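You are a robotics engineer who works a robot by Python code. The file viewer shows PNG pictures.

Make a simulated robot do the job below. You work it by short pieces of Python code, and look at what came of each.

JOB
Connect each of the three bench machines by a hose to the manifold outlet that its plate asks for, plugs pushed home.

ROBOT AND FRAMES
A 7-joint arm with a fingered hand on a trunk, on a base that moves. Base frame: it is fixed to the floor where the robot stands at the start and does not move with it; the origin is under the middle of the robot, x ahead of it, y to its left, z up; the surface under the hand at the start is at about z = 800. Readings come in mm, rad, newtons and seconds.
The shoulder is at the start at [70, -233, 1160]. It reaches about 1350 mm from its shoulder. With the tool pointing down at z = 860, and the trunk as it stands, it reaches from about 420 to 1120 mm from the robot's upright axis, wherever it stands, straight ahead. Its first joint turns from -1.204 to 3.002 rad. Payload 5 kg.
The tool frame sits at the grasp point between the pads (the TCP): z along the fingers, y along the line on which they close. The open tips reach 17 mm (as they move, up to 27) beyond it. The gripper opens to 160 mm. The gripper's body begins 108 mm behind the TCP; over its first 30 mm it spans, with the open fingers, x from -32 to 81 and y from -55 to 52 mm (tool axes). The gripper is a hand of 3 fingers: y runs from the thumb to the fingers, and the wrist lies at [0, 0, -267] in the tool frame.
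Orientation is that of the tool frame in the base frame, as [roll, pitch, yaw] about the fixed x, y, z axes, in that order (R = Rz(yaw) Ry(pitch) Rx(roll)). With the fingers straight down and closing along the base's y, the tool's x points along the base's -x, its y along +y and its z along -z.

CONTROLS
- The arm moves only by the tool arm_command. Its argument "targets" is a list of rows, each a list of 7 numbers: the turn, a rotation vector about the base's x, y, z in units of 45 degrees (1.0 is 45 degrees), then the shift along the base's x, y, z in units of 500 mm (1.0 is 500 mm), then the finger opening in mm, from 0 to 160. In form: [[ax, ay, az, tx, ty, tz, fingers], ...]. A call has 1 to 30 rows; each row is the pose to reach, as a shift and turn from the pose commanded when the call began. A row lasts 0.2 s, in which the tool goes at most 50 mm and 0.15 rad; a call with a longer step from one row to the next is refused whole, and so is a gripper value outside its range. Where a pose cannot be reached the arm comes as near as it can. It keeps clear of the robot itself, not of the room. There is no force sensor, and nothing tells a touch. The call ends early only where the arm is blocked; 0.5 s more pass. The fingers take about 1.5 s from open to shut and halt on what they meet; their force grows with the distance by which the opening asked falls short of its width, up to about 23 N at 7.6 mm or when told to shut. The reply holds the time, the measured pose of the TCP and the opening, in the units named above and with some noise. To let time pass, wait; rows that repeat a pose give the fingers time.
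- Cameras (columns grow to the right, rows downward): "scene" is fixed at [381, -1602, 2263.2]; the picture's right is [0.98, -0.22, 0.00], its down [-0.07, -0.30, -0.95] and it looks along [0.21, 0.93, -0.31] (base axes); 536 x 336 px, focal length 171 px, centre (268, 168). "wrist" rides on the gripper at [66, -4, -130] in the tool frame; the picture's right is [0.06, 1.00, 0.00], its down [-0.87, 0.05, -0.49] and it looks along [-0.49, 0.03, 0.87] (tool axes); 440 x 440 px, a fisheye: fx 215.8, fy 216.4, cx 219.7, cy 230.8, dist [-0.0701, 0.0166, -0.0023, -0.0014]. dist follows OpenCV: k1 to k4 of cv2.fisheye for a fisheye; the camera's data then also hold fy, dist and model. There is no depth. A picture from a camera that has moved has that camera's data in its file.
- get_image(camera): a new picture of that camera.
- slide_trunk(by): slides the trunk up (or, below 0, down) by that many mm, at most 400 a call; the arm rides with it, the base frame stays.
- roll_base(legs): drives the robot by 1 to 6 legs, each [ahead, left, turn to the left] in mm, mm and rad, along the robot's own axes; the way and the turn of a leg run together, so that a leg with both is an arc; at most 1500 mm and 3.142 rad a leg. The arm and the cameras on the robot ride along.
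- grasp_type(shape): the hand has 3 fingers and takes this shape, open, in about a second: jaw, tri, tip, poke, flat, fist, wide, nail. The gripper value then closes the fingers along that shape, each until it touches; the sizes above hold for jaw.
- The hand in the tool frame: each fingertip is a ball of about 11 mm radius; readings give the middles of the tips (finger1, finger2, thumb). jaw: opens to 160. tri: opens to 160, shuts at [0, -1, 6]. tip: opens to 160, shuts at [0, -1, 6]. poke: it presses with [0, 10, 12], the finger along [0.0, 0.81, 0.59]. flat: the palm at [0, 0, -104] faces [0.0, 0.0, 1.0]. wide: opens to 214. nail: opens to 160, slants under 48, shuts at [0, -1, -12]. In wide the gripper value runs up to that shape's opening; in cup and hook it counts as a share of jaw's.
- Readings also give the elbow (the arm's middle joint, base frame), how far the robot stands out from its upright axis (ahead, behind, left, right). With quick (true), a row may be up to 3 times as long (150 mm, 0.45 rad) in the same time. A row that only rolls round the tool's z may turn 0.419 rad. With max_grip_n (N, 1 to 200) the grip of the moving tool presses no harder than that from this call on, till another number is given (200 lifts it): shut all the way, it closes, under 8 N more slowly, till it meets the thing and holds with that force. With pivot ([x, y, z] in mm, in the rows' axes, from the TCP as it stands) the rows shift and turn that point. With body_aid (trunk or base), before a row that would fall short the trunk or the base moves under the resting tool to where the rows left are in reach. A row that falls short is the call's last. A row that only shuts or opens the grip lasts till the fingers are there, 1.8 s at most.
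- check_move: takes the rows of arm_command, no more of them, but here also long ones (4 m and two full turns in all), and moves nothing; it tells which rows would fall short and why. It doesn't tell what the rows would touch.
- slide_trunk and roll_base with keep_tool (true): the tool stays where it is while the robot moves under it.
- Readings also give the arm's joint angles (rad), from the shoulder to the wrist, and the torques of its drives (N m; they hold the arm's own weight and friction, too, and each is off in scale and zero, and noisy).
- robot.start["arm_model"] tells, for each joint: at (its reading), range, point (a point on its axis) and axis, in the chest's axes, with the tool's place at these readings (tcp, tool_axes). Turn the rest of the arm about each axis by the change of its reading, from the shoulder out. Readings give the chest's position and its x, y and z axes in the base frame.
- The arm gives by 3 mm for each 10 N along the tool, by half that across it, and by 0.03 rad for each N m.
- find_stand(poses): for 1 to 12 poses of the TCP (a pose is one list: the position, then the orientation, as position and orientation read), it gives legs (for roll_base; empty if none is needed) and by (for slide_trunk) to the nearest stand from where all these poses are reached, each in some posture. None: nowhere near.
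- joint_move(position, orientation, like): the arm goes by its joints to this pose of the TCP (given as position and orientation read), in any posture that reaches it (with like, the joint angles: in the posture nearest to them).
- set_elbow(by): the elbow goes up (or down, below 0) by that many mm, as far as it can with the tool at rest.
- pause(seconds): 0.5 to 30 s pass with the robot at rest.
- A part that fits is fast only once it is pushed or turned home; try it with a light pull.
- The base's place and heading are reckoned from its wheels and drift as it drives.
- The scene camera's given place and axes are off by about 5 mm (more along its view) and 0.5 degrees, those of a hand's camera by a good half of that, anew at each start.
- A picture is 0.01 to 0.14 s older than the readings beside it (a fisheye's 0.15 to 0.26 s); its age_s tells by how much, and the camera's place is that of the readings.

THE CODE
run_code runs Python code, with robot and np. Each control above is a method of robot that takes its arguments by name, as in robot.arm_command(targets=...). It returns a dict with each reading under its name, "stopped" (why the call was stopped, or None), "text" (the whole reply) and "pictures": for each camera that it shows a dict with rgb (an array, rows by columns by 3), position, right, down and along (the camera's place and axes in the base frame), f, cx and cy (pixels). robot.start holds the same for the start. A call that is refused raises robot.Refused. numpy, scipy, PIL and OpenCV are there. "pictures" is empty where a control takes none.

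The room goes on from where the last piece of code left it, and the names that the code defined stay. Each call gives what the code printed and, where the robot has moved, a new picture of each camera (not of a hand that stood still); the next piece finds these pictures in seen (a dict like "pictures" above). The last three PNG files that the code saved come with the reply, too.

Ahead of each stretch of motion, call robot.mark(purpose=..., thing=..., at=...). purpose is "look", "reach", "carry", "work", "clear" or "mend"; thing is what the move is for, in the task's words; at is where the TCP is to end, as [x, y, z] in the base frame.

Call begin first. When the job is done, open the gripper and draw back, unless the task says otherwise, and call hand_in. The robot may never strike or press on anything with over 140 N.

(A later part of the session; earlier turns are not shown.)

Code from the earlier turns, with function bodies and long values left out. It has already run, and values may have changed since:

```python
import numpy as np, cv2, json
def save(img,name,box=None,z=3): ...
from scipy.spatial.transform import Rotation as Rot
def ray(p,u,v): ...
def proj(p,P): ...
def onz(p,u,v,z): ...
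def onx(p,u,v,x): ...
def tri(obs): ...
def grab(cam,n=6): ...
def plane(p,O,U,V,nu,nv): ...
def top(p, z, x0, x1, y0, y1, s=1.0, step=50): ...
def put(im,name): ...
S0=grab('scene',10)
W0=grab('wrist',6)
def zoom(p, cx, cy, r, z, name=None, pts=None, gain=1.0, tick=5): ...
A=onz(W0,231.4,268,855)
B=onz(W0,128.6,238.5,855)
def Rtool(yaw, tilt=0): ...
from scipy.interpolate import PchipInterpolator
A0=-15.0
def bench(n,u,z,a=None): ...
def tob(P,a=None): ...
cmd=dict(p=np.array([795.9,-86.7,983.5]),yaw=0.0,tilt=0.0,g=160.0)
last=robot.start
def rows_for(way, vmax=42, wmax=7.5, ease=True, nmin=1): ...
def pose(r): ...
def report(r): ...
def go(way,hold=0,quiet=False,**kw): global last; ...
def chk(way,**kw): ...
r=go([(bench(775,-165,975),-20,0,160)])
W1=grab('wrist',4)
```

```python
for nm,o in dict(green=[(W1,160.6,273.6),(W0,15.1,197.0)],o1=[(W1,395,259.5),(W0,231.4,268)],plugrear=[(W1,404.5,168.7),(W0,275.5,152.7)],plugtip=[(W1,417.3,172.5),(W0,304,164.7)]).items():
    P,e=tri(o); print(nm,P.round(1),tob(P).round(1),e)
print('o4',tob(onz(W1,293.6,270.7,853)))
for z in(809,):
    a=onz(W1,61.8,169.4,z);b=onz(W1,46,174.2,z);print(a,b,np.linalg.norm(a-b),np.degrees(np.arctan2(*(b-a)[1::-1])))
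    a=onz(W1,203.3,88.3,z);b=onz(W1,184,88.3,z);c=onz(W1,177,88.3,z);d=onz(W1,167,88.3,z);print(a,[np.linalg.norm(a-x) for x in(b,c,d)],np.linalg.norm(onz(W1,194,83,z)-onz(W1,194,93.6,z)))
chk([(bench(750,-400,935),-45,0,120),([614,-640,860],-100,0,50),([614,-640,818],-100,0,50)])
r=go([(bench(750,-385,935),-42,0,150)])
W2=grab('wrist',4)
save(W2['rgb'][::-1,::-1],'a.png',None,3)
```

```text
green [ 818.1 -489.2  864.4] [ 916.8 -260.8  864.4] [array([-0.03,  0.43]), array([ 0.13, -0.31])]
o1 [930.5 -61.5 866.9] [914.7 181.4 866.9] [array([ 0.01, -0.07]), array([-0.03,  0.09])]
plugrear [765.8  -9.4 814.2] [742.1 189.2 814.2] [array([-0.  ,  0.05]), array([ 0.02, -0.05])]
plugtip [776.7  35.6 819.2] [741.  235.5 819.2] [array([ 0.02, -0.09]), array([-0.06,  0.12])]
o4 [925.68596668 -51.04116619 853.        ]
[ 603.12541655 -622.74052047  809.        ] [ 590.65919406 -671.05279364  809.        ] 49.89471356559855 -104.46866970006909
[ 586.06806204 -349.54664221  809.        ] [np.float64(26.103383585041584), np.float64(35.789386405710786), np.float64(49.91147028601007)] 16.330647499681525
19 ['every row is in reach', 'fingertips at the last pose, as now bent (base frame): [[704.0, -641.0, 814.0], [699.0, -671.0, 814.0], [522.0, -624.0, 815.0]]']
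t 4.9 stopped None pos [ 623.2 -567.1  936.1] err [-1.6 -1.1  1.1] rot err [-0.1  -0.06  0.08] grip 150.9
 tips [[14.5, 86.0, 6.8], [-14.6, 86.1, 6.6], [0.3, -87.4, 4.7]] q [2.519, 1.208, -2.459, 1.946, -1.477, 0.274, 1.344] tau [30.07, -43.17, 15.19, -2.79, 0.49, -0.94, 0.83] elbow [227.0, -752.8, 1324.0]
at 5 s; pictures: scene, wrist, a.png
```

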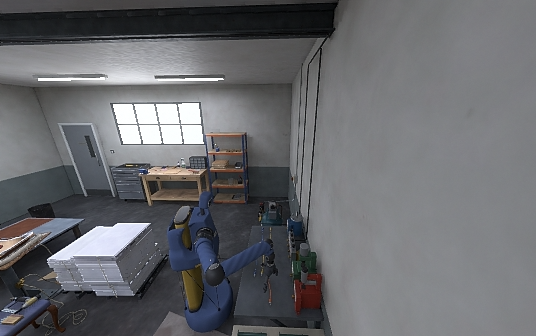

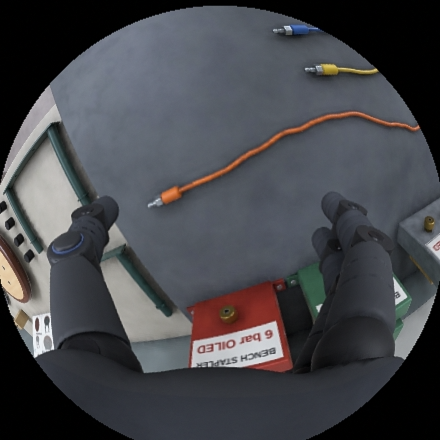

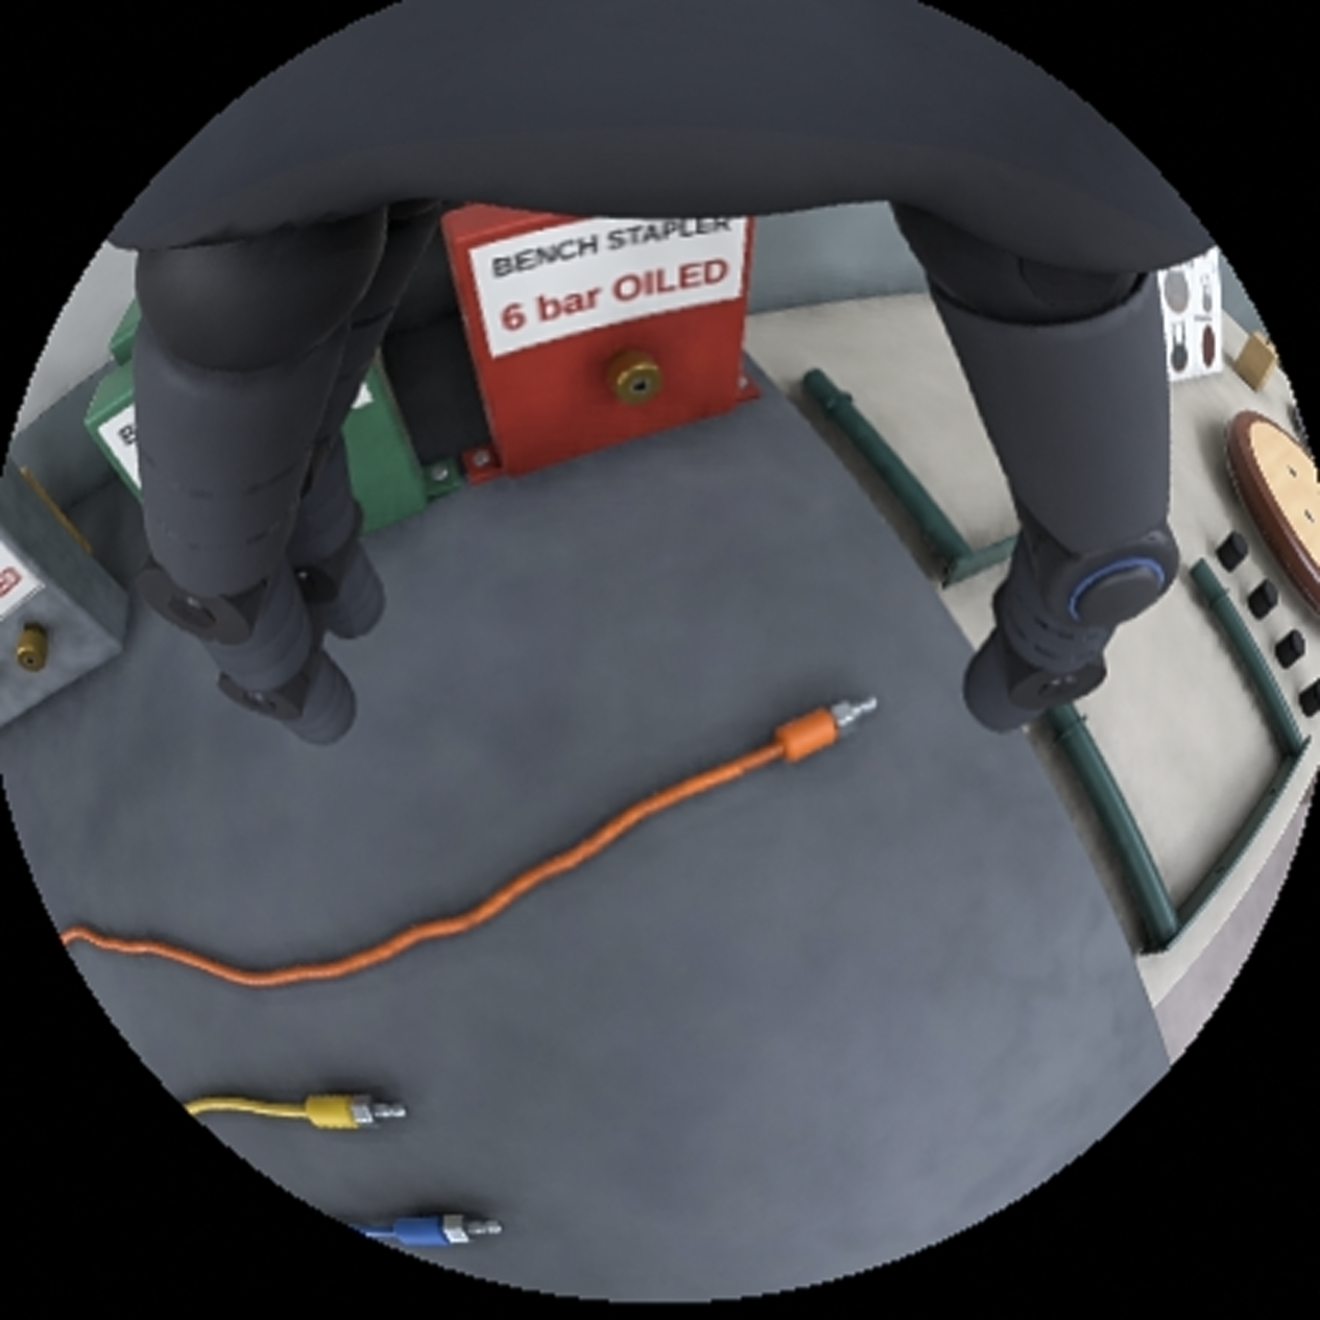

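```python
put(np.hstack([zoom(W2,166,197,22,15),zoom(W2,322,69,22,15)]),'a.png')
put(np.hstack([zoom(W2,228,314,14,12),zoom(W2,429,224,10,16.8),zoom(W2,286,284,14,12),zoom(W1,125,269,14,12)]),'b.png')
put(np.hstack([zoom(W2,291,30,22,10),zoom(W1,175,50,22,10),zoom(W1,183,88,22,10)]),'c.png')
```

```text
at 5 s; pictures: a.png, b.png, c.png
```

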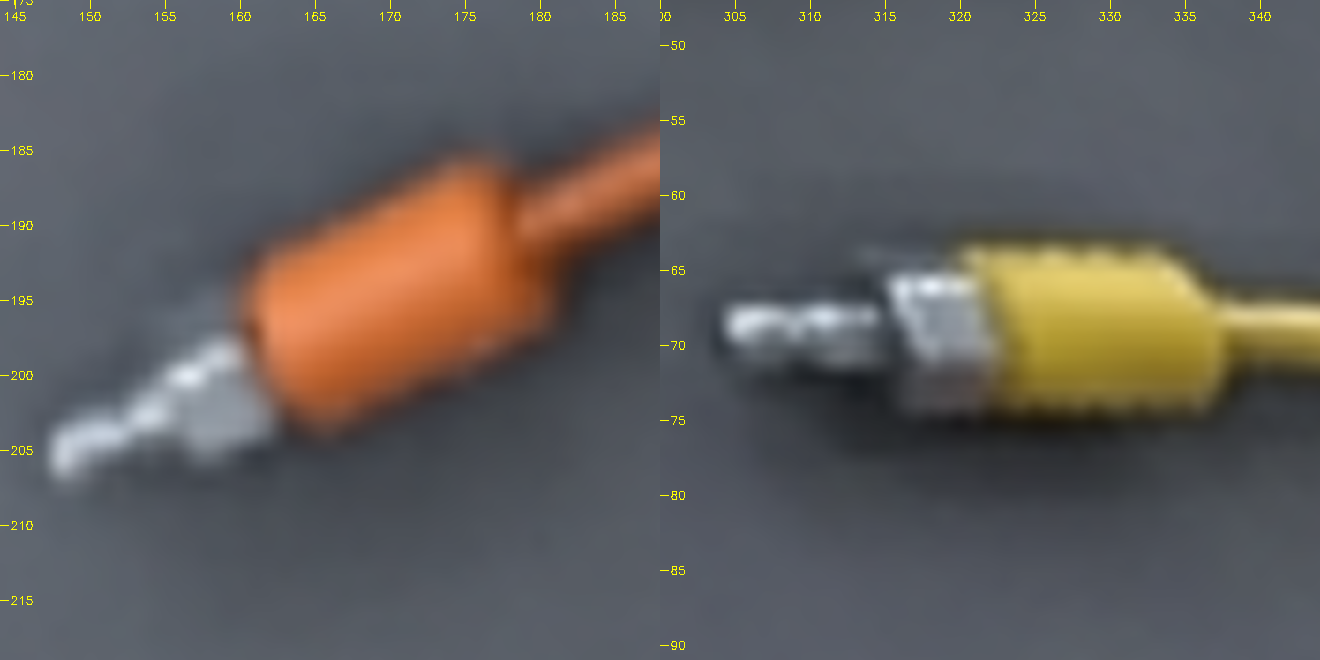

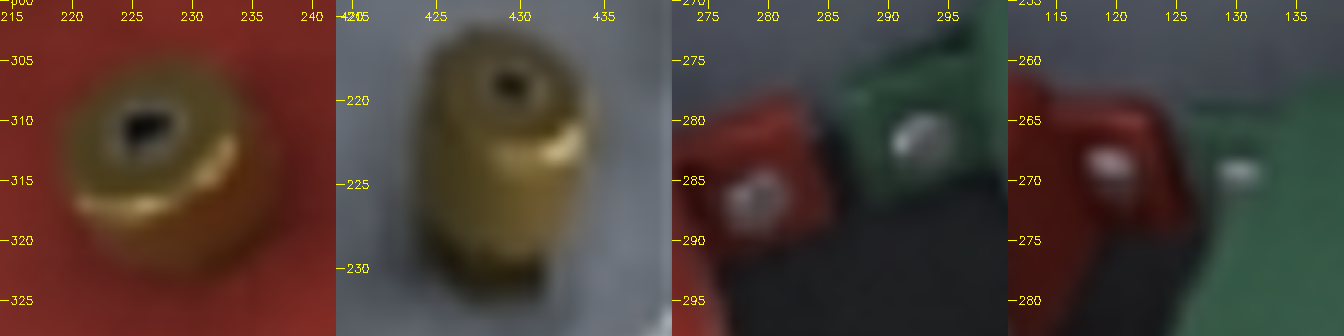

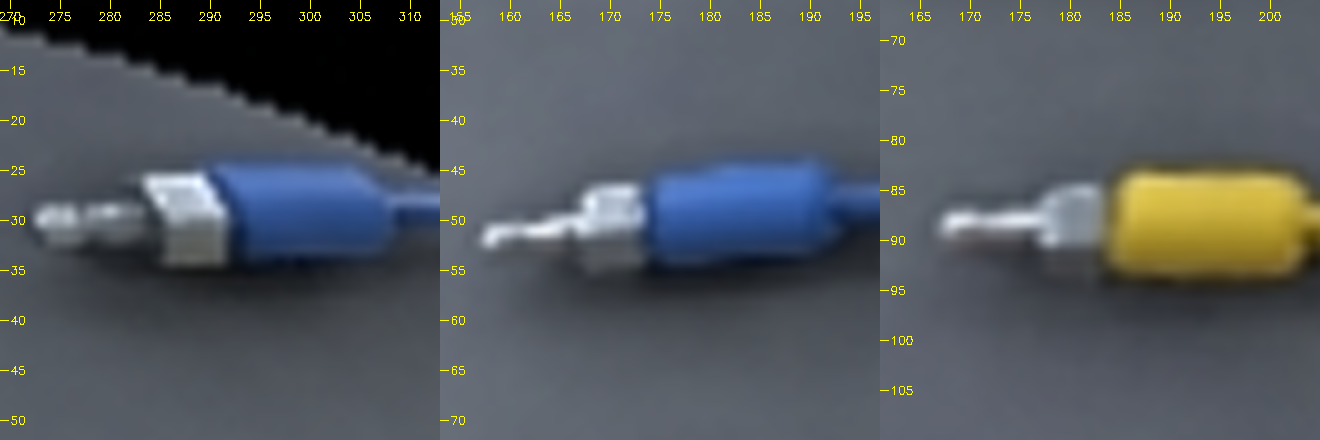

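```python
OBS=dict(green=[('W1',160.6,273.6),('W0',15.1,197.0)],o1=[('W1',395,259.5),('W0',231.4,268)],
 olrear=[('W1',404.5,168.7),('W0',275.5,152.7)],
 o4=[('W1',293.6,270.7),('W2',429.4,219.2)],
 orrear=[('W1',61.8,169.4),('W2',178.6,190.8)],ortip=[('W1',46.2,174.2),('W2',147.7,205.8)],
 ytip=[('W1',167.2,88.8),('W2',304.8,69.0)],btip=[('W1',157.5,52.2),('W2',272.8,30.4)],
 ymid=[('W1',193.6,88.3),('W2',328.6,68.9)],bmid=[('W1',183.2,49.3),('W2',298.8,29.0)],
 sred=[('W1',119.7,269.3),('W2',279,286.8)],sgreen=[('W1',130.3,269.8),('W2',292.8,281.9)])
for nm,o in OBS.items():
    P,e=tri([(globals()[k],u,v) for k,u,v in o]); print(nm,P.round(1),tob(P).round(1),e)
for p in (W0,W1,W2): print(p['position'],p['right'],p['along'])
p,R=pose(last); print(R.inv().apply(W2['position']-p),R.inv().apply(W2['right']),R.inv().apply(W2['down']),R.inv().apply(W2['along']))
for i in range(3):
    r=robot.get_image(camera='wrist'); print({k:r[k] for k in r if k in('position','orientation','time_s','joint torques')})
```

```text
green [ 818.1 -489.2  864.4] [ 916.8 -260.8  864.4] [array([-0.03,  0.43]), array([ 0.13, -0.31])]
o1 [930.5 -61.5 866.9] [914.7 181.4 866.9] [array([ 0.01, -0.07]), array([-0.03,  0.09])]
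olrear [765.8  -9.4 814.2] [742.1 189.2 814.2] [array([-0.  ,  0.05]), array([ 0.02, -0.05])]
o4 [ 870.3 -291.4  864.5] [916.  -56.2 864.5] [array([-0.02,  0.2 ]), array([-0.04, -0.17])]
orrear [ 604.  -619.5  812.7] [ 743.7 -442.1  812.7] [array([-0.03,  0.27]), array([-0.09, -0.36])]
ortip [ 591.8 -666.   813.2] [ 744.1 -490.2  813.2] [array([-0.02,  0.15]), array([-0.04, -0.2 ])]
ytip [ 569.6 -395.   813.7] [ 652.4 -234.2  813.7] [array([ 0.01, -0.13]), array([0.03, 0.12])]
btip [ 503.8 -392.   812.4] [ 588.1 -248.2  812.4] [array([-0.01, -0.19]), array([0.07, 0.18])]
ymid [ 582.8 -361.5  813.8] [ 656.5 -198.4  813.8] [array([0.01, 0.11]), array([-0.05, -0.13])]
bmid [ 515.8 -357.4  813.5] [ 590.8 -211.7  813.5] [array([ 0.01, -0.04]), array([-0.  ,  0.01])]
sred [ 828.2 -603.3  812.5] [ 956.1 -368.4  812.5] [array([-0.12,  0.49]), array([-0.05, -0.56])]
sgreen [ 833.9 -578.9  813.5] [ 955.3 -343.3  813.5] [array([-0.13,  0.55]), array([-0.06, -0.63])]
[ 728.8  -91.3 1115. ] [-6.20e-02  9.98e-01 -3.00e-04] [ 0.4901  0.0302 -0.8711]
[ 638.9 -341.3 1105.4] [ 0.2814  0.9596 -0.0034] [ 0.4743 -0.1421 -0.8688]
[ 569.1 -526.  1066.2] [6.212e-01 7.836e-01 1.000e-04] [ 0.3859 -0.3058 -0.8704]
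[  67.4531745    -5.63601384 -130.2318494 ] [ 6.12460603e-02  9.98081493e-01 -8.14009172e-04] [-0.86982589  0.05297449 -0.49069281] [-0.48970219  0.03076982  0.87136306]
{}
{}
{}
at 5 s; pictures: none, as the robot has not moved
```

```python
rear=np.array([604,-619.5,813]);hd=-104.7
def dirv(h): return np.array([np.cos(np.radians(h)),np.sin(np.radians(h)),0])
G=rear+10*dirv(hd)
robot.mark(purpose='reach',thing='orange hose, right plug',at=[float(G[0]),float(G[1]),823])
r=go([([G[0],G[1],860],hd,0,40)])
W3=grab('wrist',4)
save(W3['rgb'],'a.png',None,3)
```

```text
t 7.5 stopped None pos [ 600.9 -631.6  862.7] err [-0.6 -2.4  2.7] rot err [ 0.11  0.18 -0.13] grip 41.2
 tips [[15.0, 29.8, 5.8], [-15.0, 30.2, 6.0], [0.0, -32.2, 3.8]] q [2.47, 1.333, -2.492, 1.895, -1.471, 0.162, 2.309] tau [27.34, -46.48, 14.59, -0.68, 0.55, -0.86, 0.7] elbow [186.1, -775.5, 1258.9]
at 7 s; pictures: scene, wrist, a.png
```

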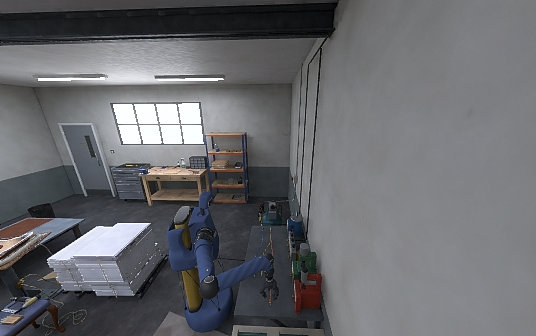

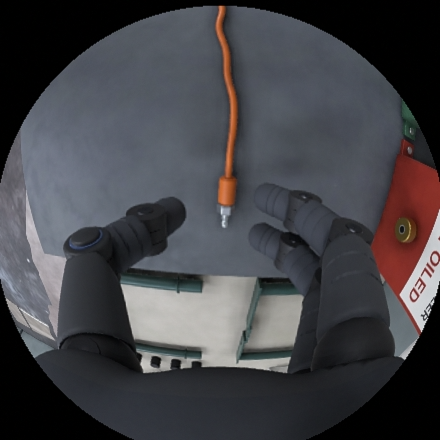

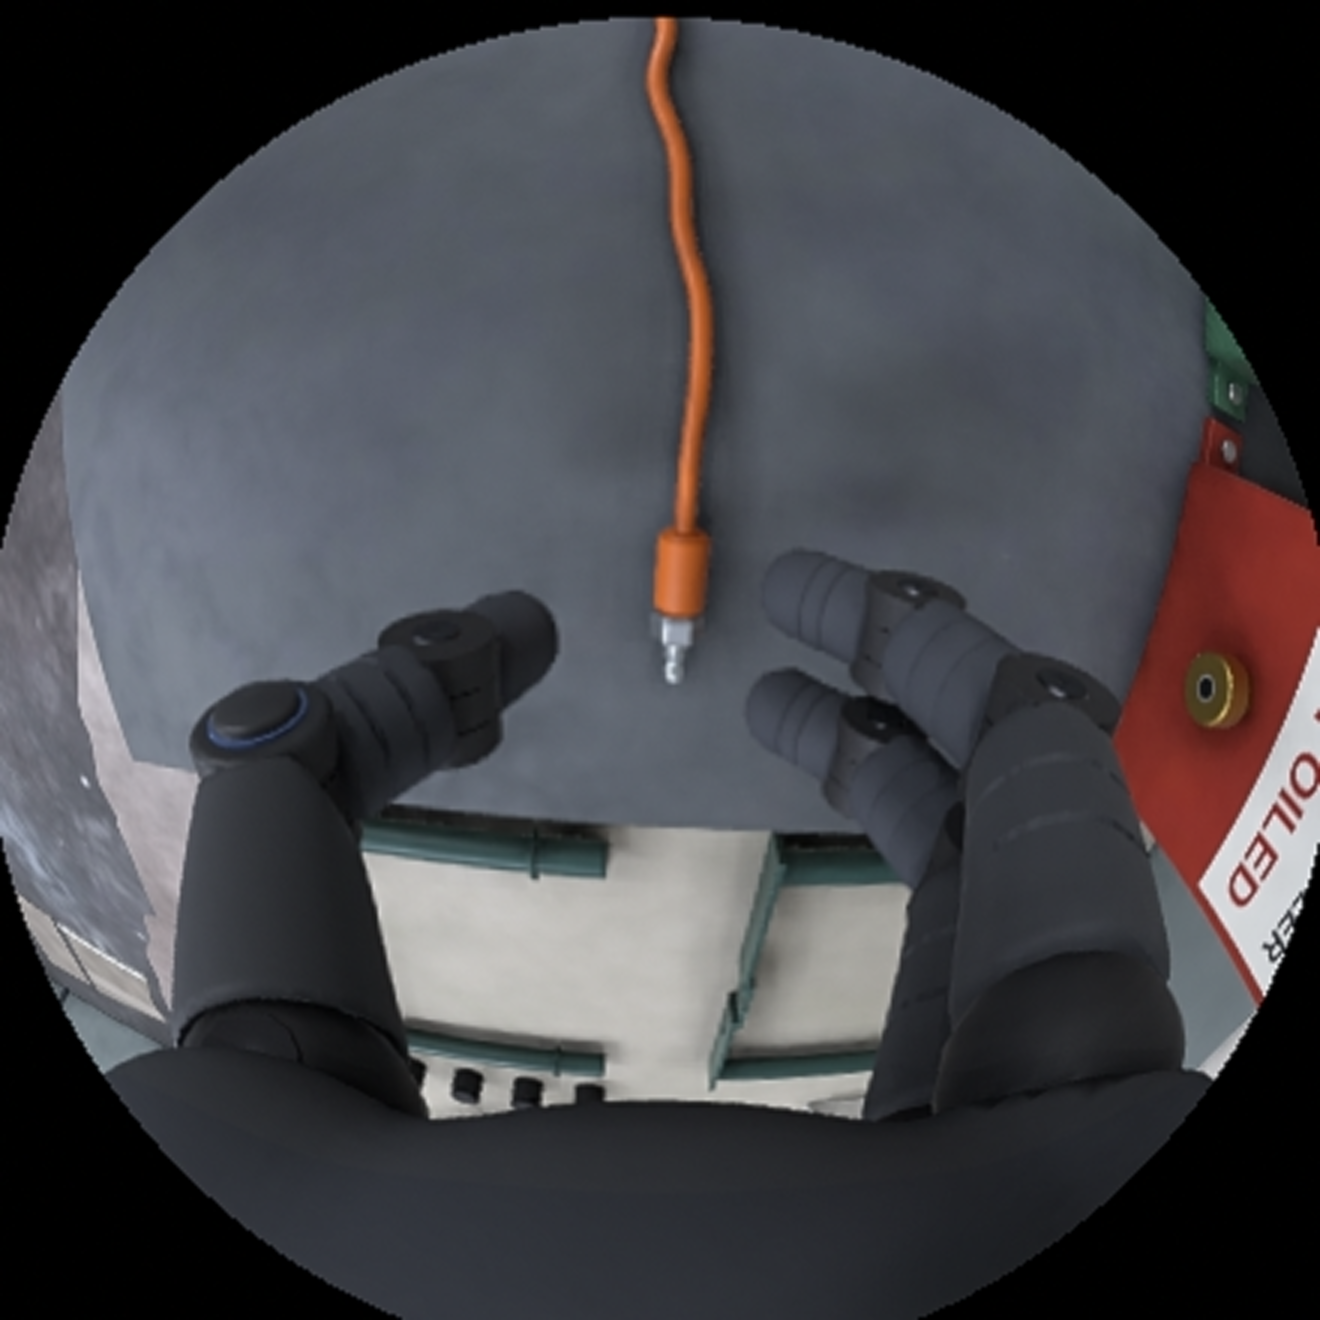

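```python
put(np.hstack([zoom(W3,226,200,33,10,gain=1.3),zoom(W3,402,228,22,15)]),'a.png')
tp,tR=pose(last)
CR=np.array([[0.0612,0.9981,0],[-0.8698,0.0533,-0.4905],[-0.4896,0.030,0.8714]]);CR=Rot.from_matrix(CR).as_matrix() # rows: right, down, along in tool axes
CP=np.array([66,-4,-130.])
def toolfromcam(p):
    M=np.array([p['right'],p['down'],p['along']]); R=Rot.from_matrix(M.T@CR)
    return p['position']-R.apply(CP),R
for W in (W0,W1,W2,W3):
    a,b=toolfromcam(W); print(a.round(1),b.as_euler('xyz',degrees=True).round(2))
print(cmd,tp,tR.as_euler('xyz',degrees=True))
a,b=toolfromcam(W3)
def sphere_pts(p,C,r,n=40):
    d=C-p['position'];D=np.linalg.norm(d);d/=D;e1=np.cross(d,[0.3,0.5,0.1]);e1/=np.linalg.norm(e1);e2=np.cross(d,e1)
    t=np.linspace(0,2*np.pi,n,endpoint=False)[:,None];rr=r*np.sqrt(1-r*r/D/D)
    return proj(p,C-d*r*r/D+rr*(np.cos(t)*e1+np.sin(t)*e2))
pts=np.vstack([sphere_pts(W3,a+b.apply(t),11) for t in last['fingertips']])
zoom(W3,222,215,70,9,'b.png',pts,gain=1.6,tick=10)
put(np.hstack([zoom(W3,410,141,18,15,gain=1.3)]),'c.png')
```

```text
[794.9 -87.3 985. ] [-1.7998e+02  4.0000e-02 -1.7995e+02]
[ 702.9 -360.6  975.8] [-179.83    0.31  160.15]
[ 621.1 -567.3  936.3] [1.7999e+02 1.2000e-01 1.3809e+02]
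[ 599.2 -630.7  862.6] [-179.78   -0.     75.29]
{'p': array([ 601.46242055, -629.17267753,  860.        ]), 'yaw': np.float64(-104.7), 'tilt': np.float64(0.0), 'g': np.float64(40.0)} [ 600.9 -631.6  862.7] [-1.79794156e+02 -5.72957795e-02  7.51720627e+01]
at 7 s; pictures: a.png, b.png, c.png
```

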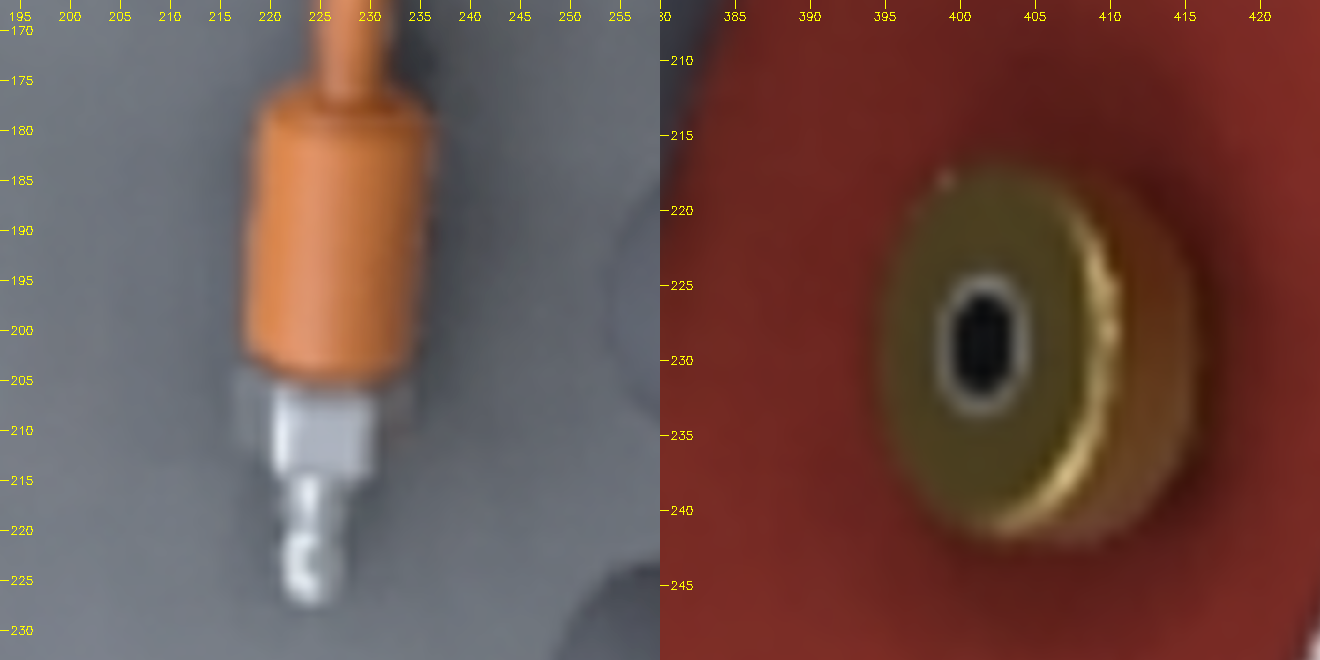

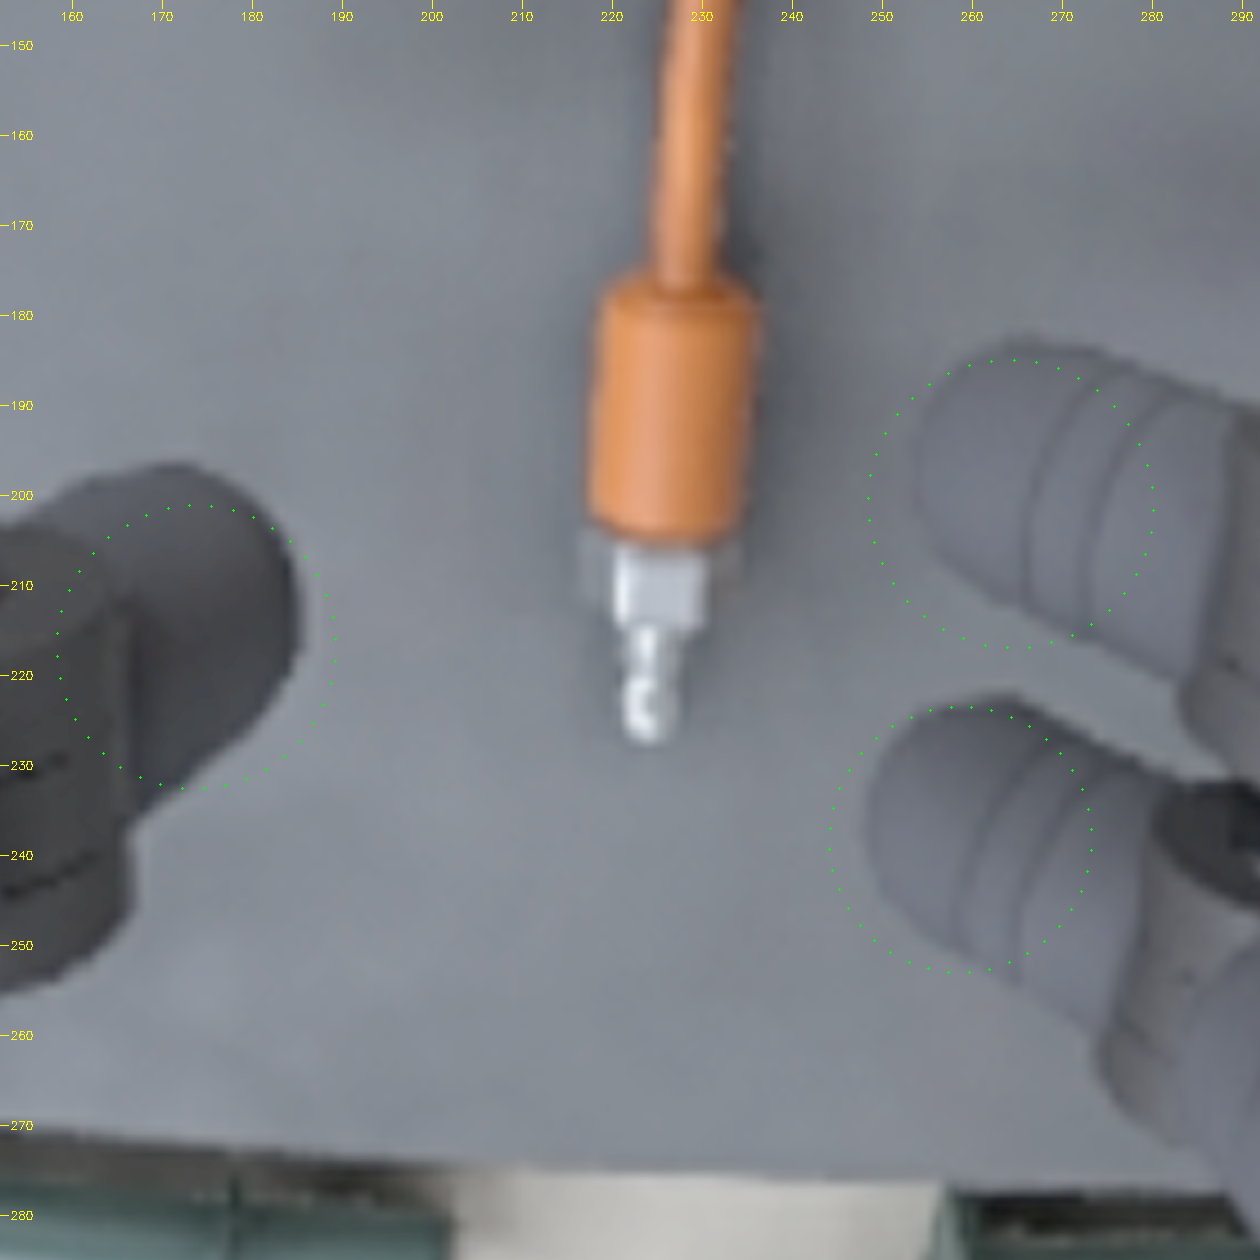

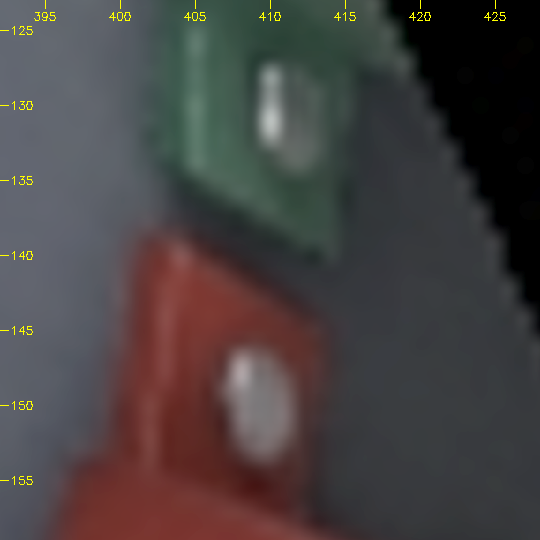

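```python
from scipy.optimize import least_squares
OBS['orrear'].append(('W3',227.7,179.8)); OBS['ortip'].append(('W3',223.9,225.8))
OBS['sred'].append(('W3',409.4,150));OBS['sgreen'].append(('W3',411.3,130.7))
OBS['red']=[('W2',226.1,310.6),('W3',401.5,229.0)]
HE=np.zeros(6)
def corr(p,h=None):
    h=HE if h is None else h
    M=np.array([p['right'],p['down'],p['along']]); M=Rot.from_matrix(M).as_matrix()
    q=dict(p); q['position']=p['position']+M.T@h[:3]
    M2=(M.T@Rot.from_rotvec(np.radians(h[3:])).as_matrix()).T
    q['right'],q['down'],q['along']=M2; return q
def bundle(OBS,verbose=True):
    names=list(OBS); X0=[tri([(globals()[k],u,v) for k,u,v in OBS[n]])[0] for n in names]
    views=sorted({k for n in names for k,_,_ in OBS[n]})
    def res(x):
        h=x[:6]; X=x[6:].reshape(-1,3); C={k:corr(globals()[k],h) for k in views}
        e=[]
        for n,P in zip(names,X):
            w=0.3 if n in('red','green','blue','o1','o2','o3','o4') else 0.6
            for k,u,v in OBS[n]: e+=list((proj(C[k],P)-[u,v])/w)
        return np.r_[e,h[:3]/2.5,h[3:]/0.3]
    s=least_squares(res,np.r_[np.zeros(6),np.ravel(X0)])
    cov=np.linalg.inv(s.jac.T@s.jac); sd=np.sqrt(np.diag(cov))
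    X=dict(zip(names,s.x[6:].reshape(-1,3)))
    if verbose:
        print('HE',s.x[:6].round(2),'sd',sd[:6].round(2),'rms',np.sqrt(np.mean(s.fun**2)).round(2))
        for i,n in enumerate(names): print(n,X[n].round(1),tob(X[n]).round(1),sd[6+3*i:9+3*i].round(1),[np.round(proj(corr(globals()[k],s.x[:6]),X[n])-[u,v],1).tolist() for k,u,v in OBS[n]])
    return s.x[:6],X
HE,X=bundle(OBS)
a,b=toolfromcam(W3)
print(b.inv().apply(X['orrear']-a),b.inv().apply(X['ortip']-a))
pts=np.vstack([sphere_pts(corr(W3),a+b.apply(t),11) for t in last['fingertips']])
zoom(W3,222,215,70,7,'b.png',pts,gain=1.6,tick=10)
```

```text
HE [ 2.61  3.3   1.9  -0.32  0.04 -0.2 ] sd [0.77 1.48 2.23 0.16 0.16 0.09] rms 0.49
green [ 825.3 -488.8  863.6] [ 923.7 -258.5  863.6] [1.1 1.2 2.9] [[-0.0, 0.2], [0.1, -0.2]]
o1 [937.  -57.9 866.1] [920.1 186.6 866.1] [1.7 1.  3.1] [[-0.0, -0.1], [-0.0, 0.1]]
olrear [771.3  -6.  812. ] [746.5 193.8 812. ] [1.3 1.5 3.7] [[0.0, -0.0], [-0.0, 0.0]]
o4 [ 878.3 -289.1  862.6] [923.2 -51.9 862.6] [1.9 1.2 3. ] [[-0.0, 0.0], [-0.0, -0.0]]
orrear [ 610.4 -623.3  808.6] [ 751.  -444.1  808.6] [0.7 1.  3.6] [[0.0, 0.3], [-0.6, -0.0], [0.1, -0.3]]
ortip [ 598.6 -667.5  811.4] [ 751.  -489.8  811.4] [0.8 1.8 4.1] [[0.2, 0.1], [0.8, -0.5], [-0.1, 0.7]]
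ytip [ 574.8 -395.2  810.4] [ 657.4 -232.9  810.4] [0.8 0.9 3. ] [[-0.0, -0.2], [0.0, 0.2]]
btip [ 508.3 -392.3  808.8] [ 592.5 -247.4  808.8] [0.9 0.9 3.1] [[-0.0, -0.3], [0.0, 0.3]]
ymid [ 588.1 -361.3  810.5] [ 661.5 -196.7  810.5] [0.8 0.9 3.1] [[0.0, 0.0], [-0.0, -0.0]]
bmid [ 520.4 -357.3  809.8] [ 595.1 -210.4  809.8] [0.9 0.9 3.1] [[-0.0, -0.1], [0.0, 0.1]]
sred [ 837.6 -605.4  810.6] [ 965.7 -368.   810.6] [2.1 1.3 3.2] [[-0.2, 0.6], [-0.3, -0.3], [-0.1, -0.2]]
sgreen [ 843.1 -580.5  811.3] [ 964.6 -342.5  811.3] [2.  1.2 3.1] [[-0.1, 0.5], [-0.3, -0.6], [0.2, -0.1]]
red [ 784.2 -679.7  856.4] [ 933.4 -453.6  856.4] [5.6 4.2 5.5] [[0.1, -0.1], [-0.0, 0.1]]
[10.03577686  9.16439813 53.96645291] [-35.72428835   8.92487246  51.10878578]
at 7 s; pictures: b.png
```

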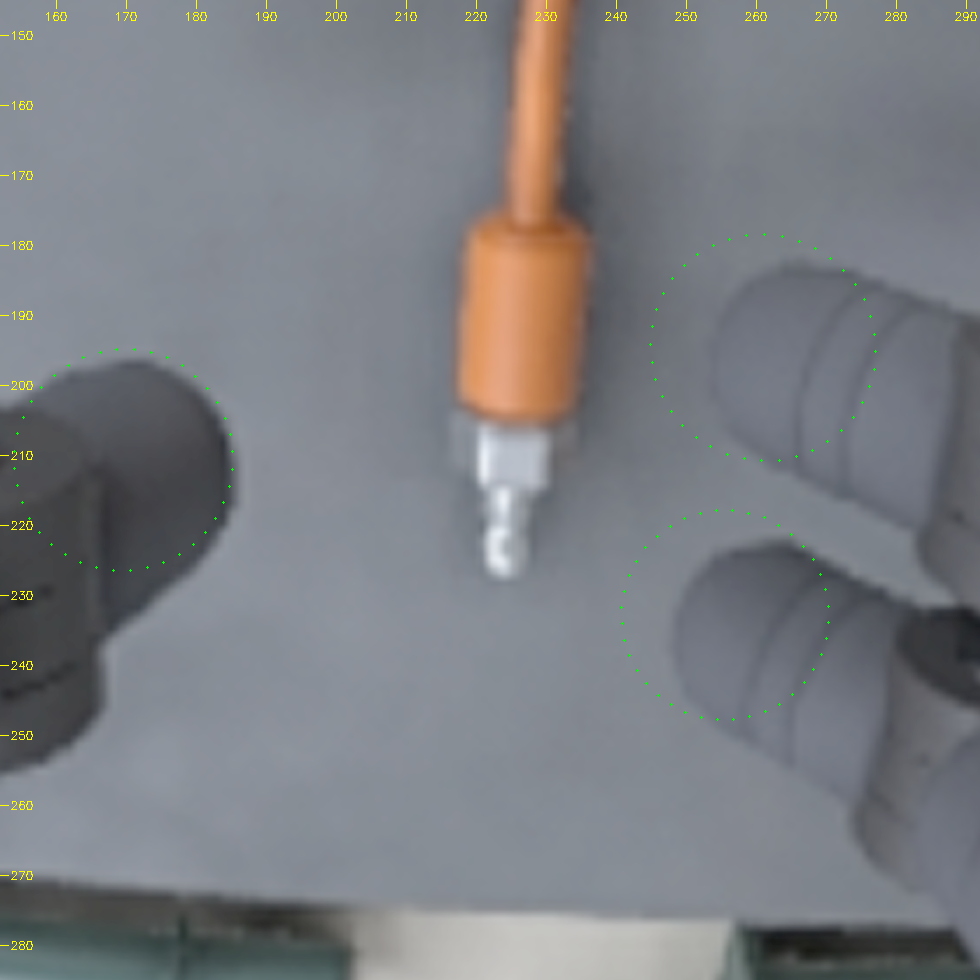

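```python
a,b=toolfromcam(W3)
tgt=cmd['p']+b.apply([0,7,0]); tgt[2]=cmd['p'][2]-(a[2]-821.5)
r=go([(tgt+[0,0,18],hd,0,34),(tgt,hd,0,32)],vmax=14)
W4=grab('wrist',4)
a,b=toolfromcam(W4);print(a.round(1),b.as_euler('xyz',degrees=True).round(2))
pts=np.vstack([sphere_pts(W4,a+b.apply(t),11) for t in last['fingertips']])
zoom(W4,222,220,60,10,'b.png',pts,gain=1.6,tick=10)
zoom(W4,400,250,40,10,'c.png',gain=1.3,tick=5)
```

```text
t 9.2 stopped None pos [ 607.  -631.6  821.1] err [-1.2 -0.6  2.2] rot err [ 0.11  0.18 -0.01] grip 33.9
 tips [[15.1, 26.1, 6.4], [-15.9, 26.9, 5.6], [-0.5, -27.7, 5.4]] q [2.327, 1.344, -2.417, 1.878, -1.419, 0.115, 2.302] tau [28.04, -40.93, 15.54, -2.04, 0.58, -0.96, 0.77] elbow [202.0, -773.4, 1245.7]
[ 606.3 -632.6  820.3] [-1.7982e+02  4.0000e-02  7.5320e+01]
at 9 s; pictures: scene, wrist, b.png, c.png
```

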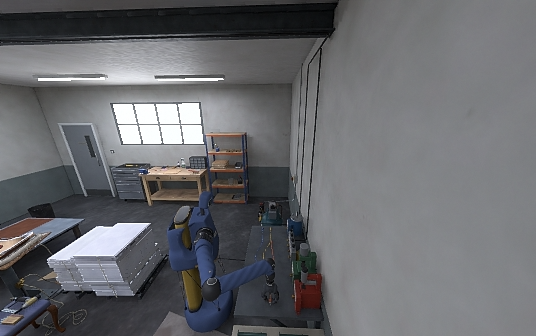

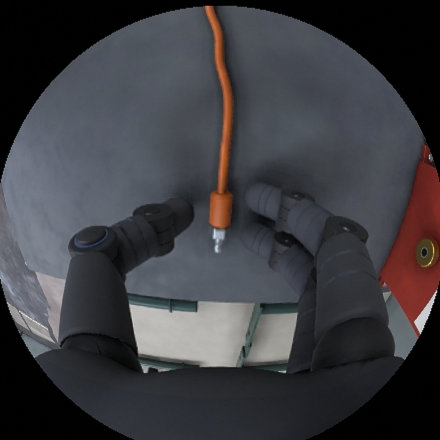

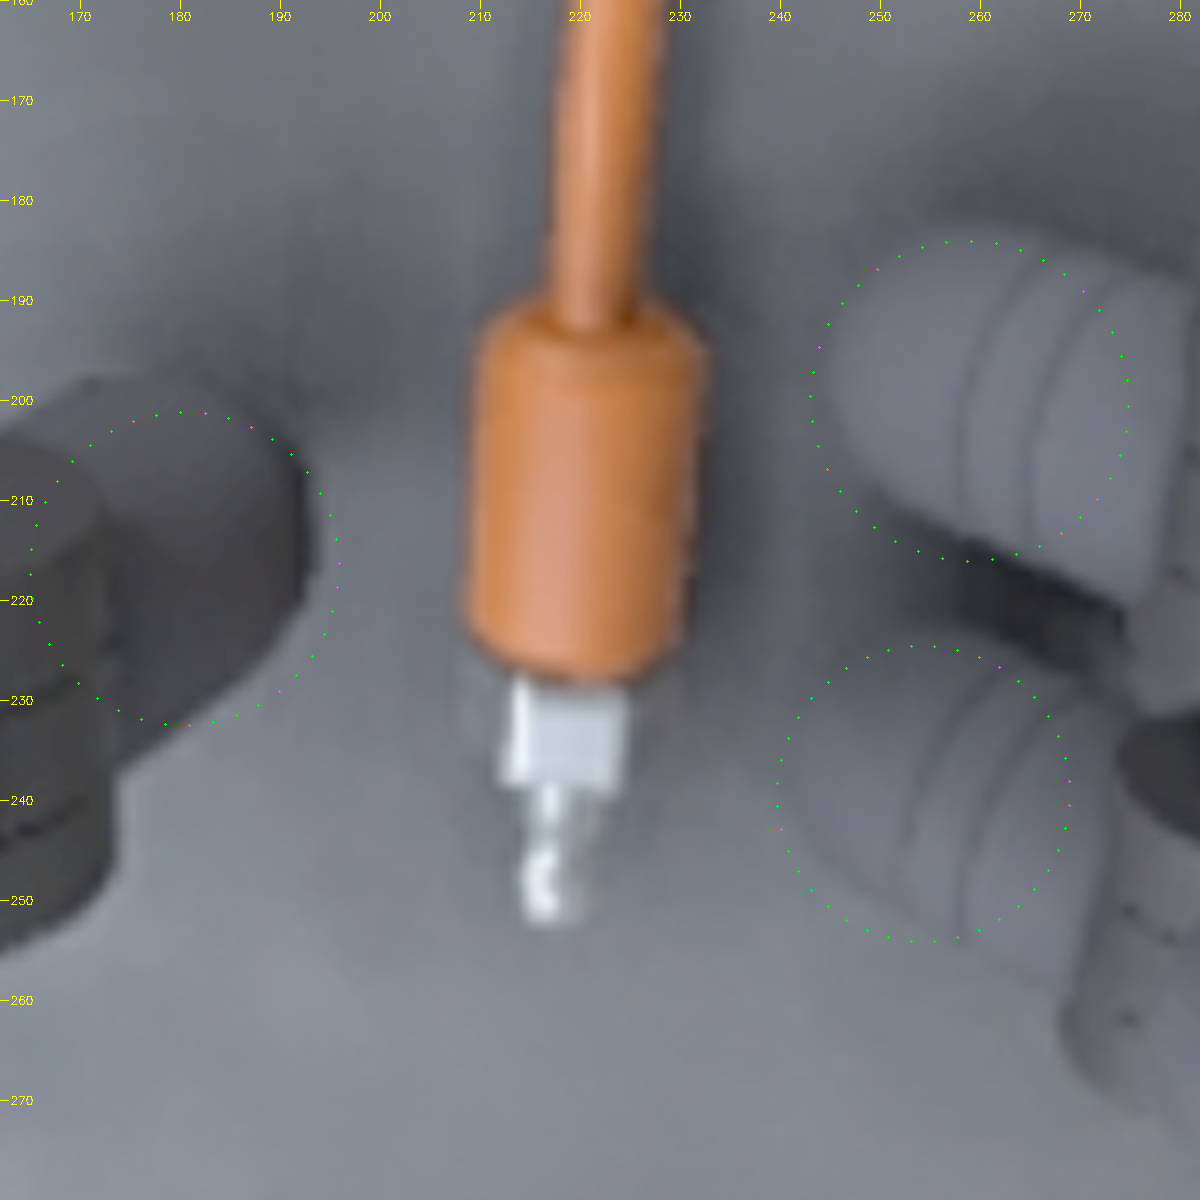

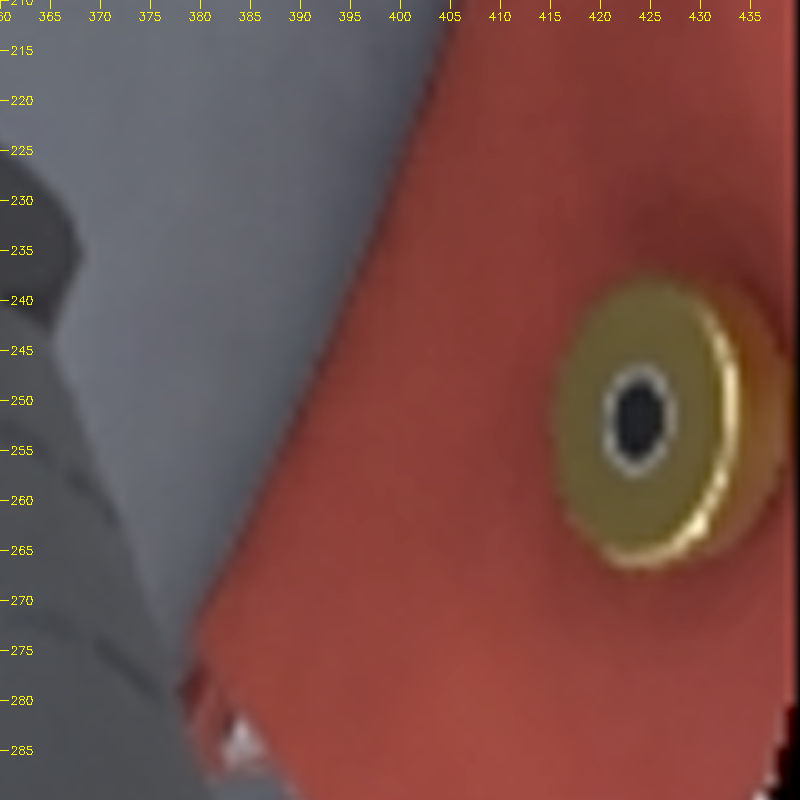

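```python
def rays(p,U,V):
    x=(U-p['cx'])/p['f']; y=(V-p['cy'])/p['fy']; td=np.hypot(x,y); k=p['dist']; th=td.copy()
    for _ in range(8):
        f=th*(1+k[0]*th**2+k[1]*th**4+k[2]*th**6+k[3]*th**8)-td
        th-=f/(1+3*k[0]*th**2+5*k[1]*th**4+7*k[2]*th**6+9*k[3]*th**8)
    s=np.sin(th)/np.maximum(td,1e-9)
    d=(x*s)[...,None]*p['right']+(y*s)[...,None]*p['down']+np.cos(th)[...,None]*p['along']
    return d/np.linalg.norm(d,axis=-1,keepdims=True)
def chroma(rgb,col):
    f=rgb.astype(float); R,G,B=f[...,0],f[...,1],f[...,2]
    if col=='orange': return (R-B)
    if col=='yellow': return ((R+G)/2-B)
    if col=='blue': return (B-R)
def axis(h,pt): 
    h,pt=np.radians([h,pt]); return np.array([np.cos(h)*np.cos(pt),np.sin(h)*np.cos(pt),np.sin(pt)])
def ring(C,ax,r,n=36):
    e1=np.cross(ax,[0,0,1.]);e1/=np.linalg.norm(e1);e2=np.cross(e1,ax);t=np.linspace(0,2*np.pi,n,endpoint=False)[:,None]
    return C+r*(np.cos(t)*e1+np.sin(t)*e2)
def body_hull(p,rear,ax,r,L,c=1.0):
    P=np.vstack([ring(rear,ax,r-c,72),ring(rear+c*ax,ax,r,72),ring(rear+(L-c)*ax,ax,r,72),ring(rear+L*ax,ax,r-c,72)])
    from scipy.spatial import ConvexHull
    uv=proj(p,P); return ConvexHull(uv).equations
def edge_pts(p,col,cx,cy,rad,frac=0.5):
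    # sub-pixel outline of the coloured blob by the steepest fall of chroma along rays from its middle
    from scipy.ndimage import map_coordinates,gaussian_filter1d
    c=chroma(p['rgb'],col); out=[]
    t=np.arange(0,rad,0.1)
    for a in np.radians(np.arange(0,360,4)):
        pr=map_coordinates(c,[cy+t*np.sin(a),cx+t*np.cos(a)],order=3,mode='nearest')
        lo=np.where(pr<0.25*pr[:20].mean())[0]
        if len(lo)==0: continue
        i=lo[0]; g=-gaussian_filter1d(pr,5,order=1); j0=max(0,i-30); j=j0+np.argmax(g[j0:i+10])
        out.append([cx+t[j]*np.cos(a),cy+t[j]*np.sin(a)])
    return np.array(out)
E={'W2':edge_pts(W2,'orange',170,195,16),'W3':edge_pts(W3,'orange',226.3,191,20),'W4':edge_pts(W4,'orange',220,209,25)}
def hres(p,e,rear,ax,r,L): 
    q=body_hull(p,rear,ax,r,L); return (e@q[:,:2].T+q[:,2]).max(1)
for views in(['W3','W4'],['W2','W3','W4']):
  for he in (np.zeros(6),HE):
    def res(x): return np.concatenate([hres(corr(globals()[k],he),E[k],x[:3],axis(x[3],x[4]),x[5],x[6]) for k in views]+[[x[4]/3]])
    s=least_squares(res,[608,-622,812,-104.7,0,8,24],loss='soft_l1',f_scale=0.3,diff_step=None,x_scale=1)
    a,b=toolfromcam(W4)
    print(views,s.x.round(2),np.median(abs(s.fun)).round(2),'in tool',b.inv().apply(s.x[:3]-a).round(1))
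put(np.hstack([zoom(W3,226,200,33,10,pts=E['W3']),zoom(W4,220,220,33,10,pts=E['W4'])]),'a.png')
OBS['red'].append(('W4',423.9,251.9))
_,X=bundle(OBS)
```

```text
['W3', 'W4'] [ 6.0944e+02 -6.1980e+02  7.9794e+02 -1.0379e+02  2.0000e-01  8.1100e+00
  2.5620e+01] 0.63 in tool [13.2 -0.2 22.4]
['W3', 'W4'] [ 6.1104e+02 -6.2546e+02  7.9677e+02 -1.0371e+02  2.0000e-01  8.1900e+00
  2.5810e+01] 0.62 in tool [ 8.2  2.8 23.5]
['W2', 'W3', 'W4'] [ 608.77 -622.6   788.72 -103.51   -0.79    8.31   28.55] 0.55 in tool [10.4 -0.1 31.6]
['W2', 'W3', 'W4'] [ 6.1165e+02 -6.2321e+02  8.0451e+02 -1.0431e+02 -6.2000e-01  7.7400e+00
  2.4780e+01] 0.37 in tool [10.5  2.8 15.8]
HE [ 2.3   3.95  2.33 -0.13  0.1  -0.21] sd [0.76 1.43 2.21 0.15 0.15 0.09] rms 0.71
green [ 825.4 -488.9  862.9] [ 923.8 -258.6  862.9] [1.1 1.2 2.9] [[-0.0, 0.3], [0.2, -0.3]]
o1 [936.7 -58.  865.7] [919.8 186.5 865.7] [1.6 1.  3. ] [[-0.0, -0.1], [-0.0, 0.1]]
olrear [770.9  -6.2 812.2] [746.2 193.6 812.2] [1.2 1.4 3.7] [[-0.0, 0.0], [0.0, -0.0]]
o4 [ 877.7 -289.2  862.5] [922.7 -52.2 862.5] [1.8 1.2 3. ] [[-0.0, 0.1], [-0.0, -0.1]]
orrear [ 610.3 -623.4  808.1] [ 750.9 -444.2  808.1] [0.7 1.  3.6] [[0.0, 0.3], [-0.6, -0.0], [0.1, -0.4]]
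ortip [ 598.5 -667.5  811.2] [ 750.9 -489.9  811.2] [0.8 1.8 4. ] [[0.1, 0.0], [0.7, -0.4], [-0.1, 0.6]]
ytip [ 574.6 -395.2  810.6] [ 657.3 -233.   810.6] [0.8 0.9 3. ] [[-0.0, -0.3], [0.0, 0.2]]
btip [ 508.1 -392.4  809.2] [ 592.3 -247.5  809.2] [0.9 0.9 3.1] [[-0.1, -0.3], [0.0, 0.3]]
ymid [ 587.9 -361.3  810.8] [ 661.3 -196.9  810.8] [0.8 0.9 3. ] [[0.0, 0.0], [-0.0, -0.0]]
bmid [ 520.2 -357.4  810.3] [ 594.9 -210.6  810.3] [0.9 0.9 3.1] [[-0.0, -0.1], [0.0, 0.1]]
sred [ 837.6 -605.4  810.1] [ 965.8 -368.   810.1] [2.1 1.2 3.1] [[-0.2, 0.8], [-0.3, -0.1], [-0.3, -0.3]]
sgreen [ 843.1 -580.5  810.8] [ 964.6 -342.5  810.8] [2.  1.1 3.1] [[-0.2, 0.7], [-0.3, -0.4], [-0.1, -0.2]]
red [ 776.3 -673.8  863.4] [ 924.2 -449.9  863.4] [1.8 1.5 2.8] [[0.2, -0.2], [0.7, -0.4], [-0.6, 0.5]]
at 9 s; pictures: a.png
```

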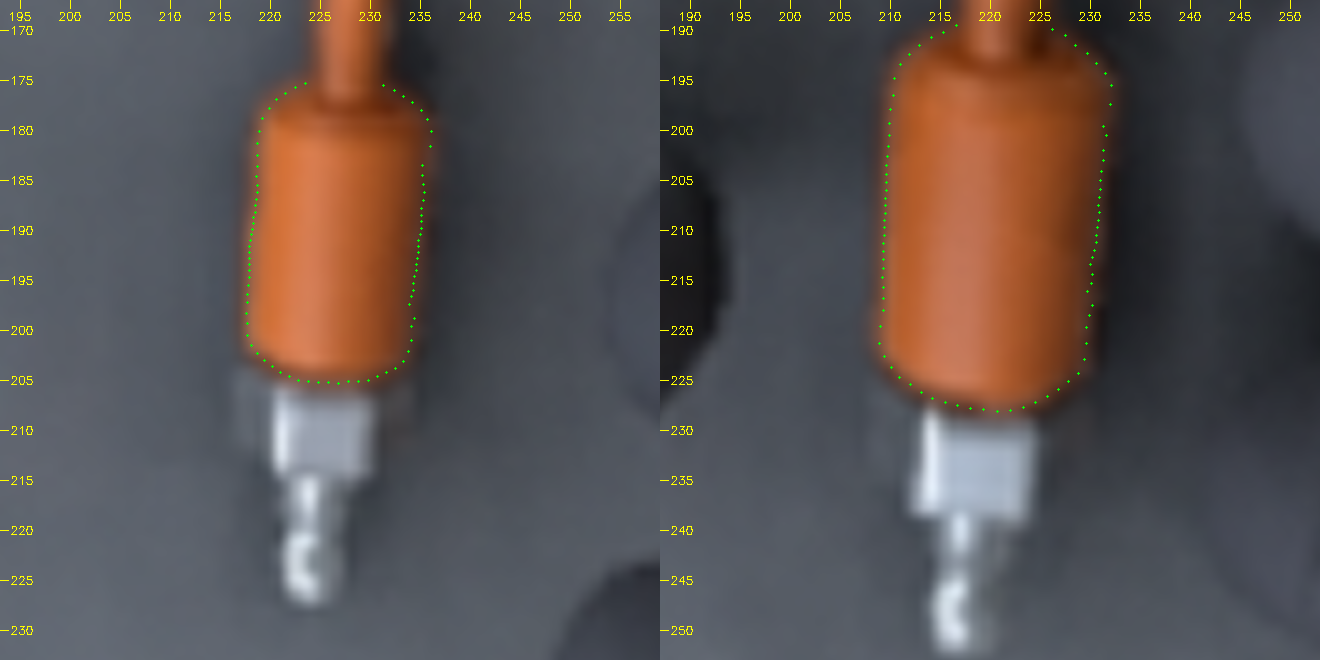

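```python
a,b=toolfromcam(W4)
tgt=cmd['p']+b.apply([4.2,0.3,0])+[0,0,-2.3]
r=go([(tgt,-99.5,0,26)],nmin=2)
r=go([(tgt,-99.5,0,0)],nmin=1)
W5=grab('wrist',4)
a,b=toolfromcam(W5);print(a.round(1),b.as_euler('xyz',degrees=True).round(2))
pts=np.vstack([sphere_pts(W5,a+b.apply(t),11) for t in last['fingertips']])
zoom(W5,222,220,50,12,'b.png',pts,gain=1.6,tick=10)
```

```text
t 10.1 stopped None pos [ 609.2 -628.2  816.4] err [-0.4 -1.2 -0.2] rot err [0.02 0.15 0.29] grip 24.5
 tips [[15.1, 20.4, 5.2], [-14.7, 20.8, 5.2], [0.4, -22.2, 3.1]] q [2.314, 1.335, -2.414, 1.881, -1.408, 0.113, 2.22] tau [28.36, -36.91, 12.01, -1.43, 0.57, -1.07, 0.67] elbow [202.8, -772.4, 1244.5]
t 10.9 stopped None pos [ 610.2 -628.4  819. ] err [ 0.6 -1.4  2.4] rot err [0.02 0.09 0.06] grip 10.7
 tips [[14.9, 15.9, 5.8], [-15.0, 15.8, 7.4], [0.0, -17.8, 4.7]] q [2.314, 1.335, -2.414, 1.881, -1.408, 0.113, 2.22] tau [27.03, -37.63, 11.85, -0.82, 0.37, -0.84, 0.6] elbow [201.1, -773.2, 1244.9]
[ 609.2 -627.9  819.2] [-179.92    0.18   80.67]
at 11 s; pictures: scene, wrist, b.png
```

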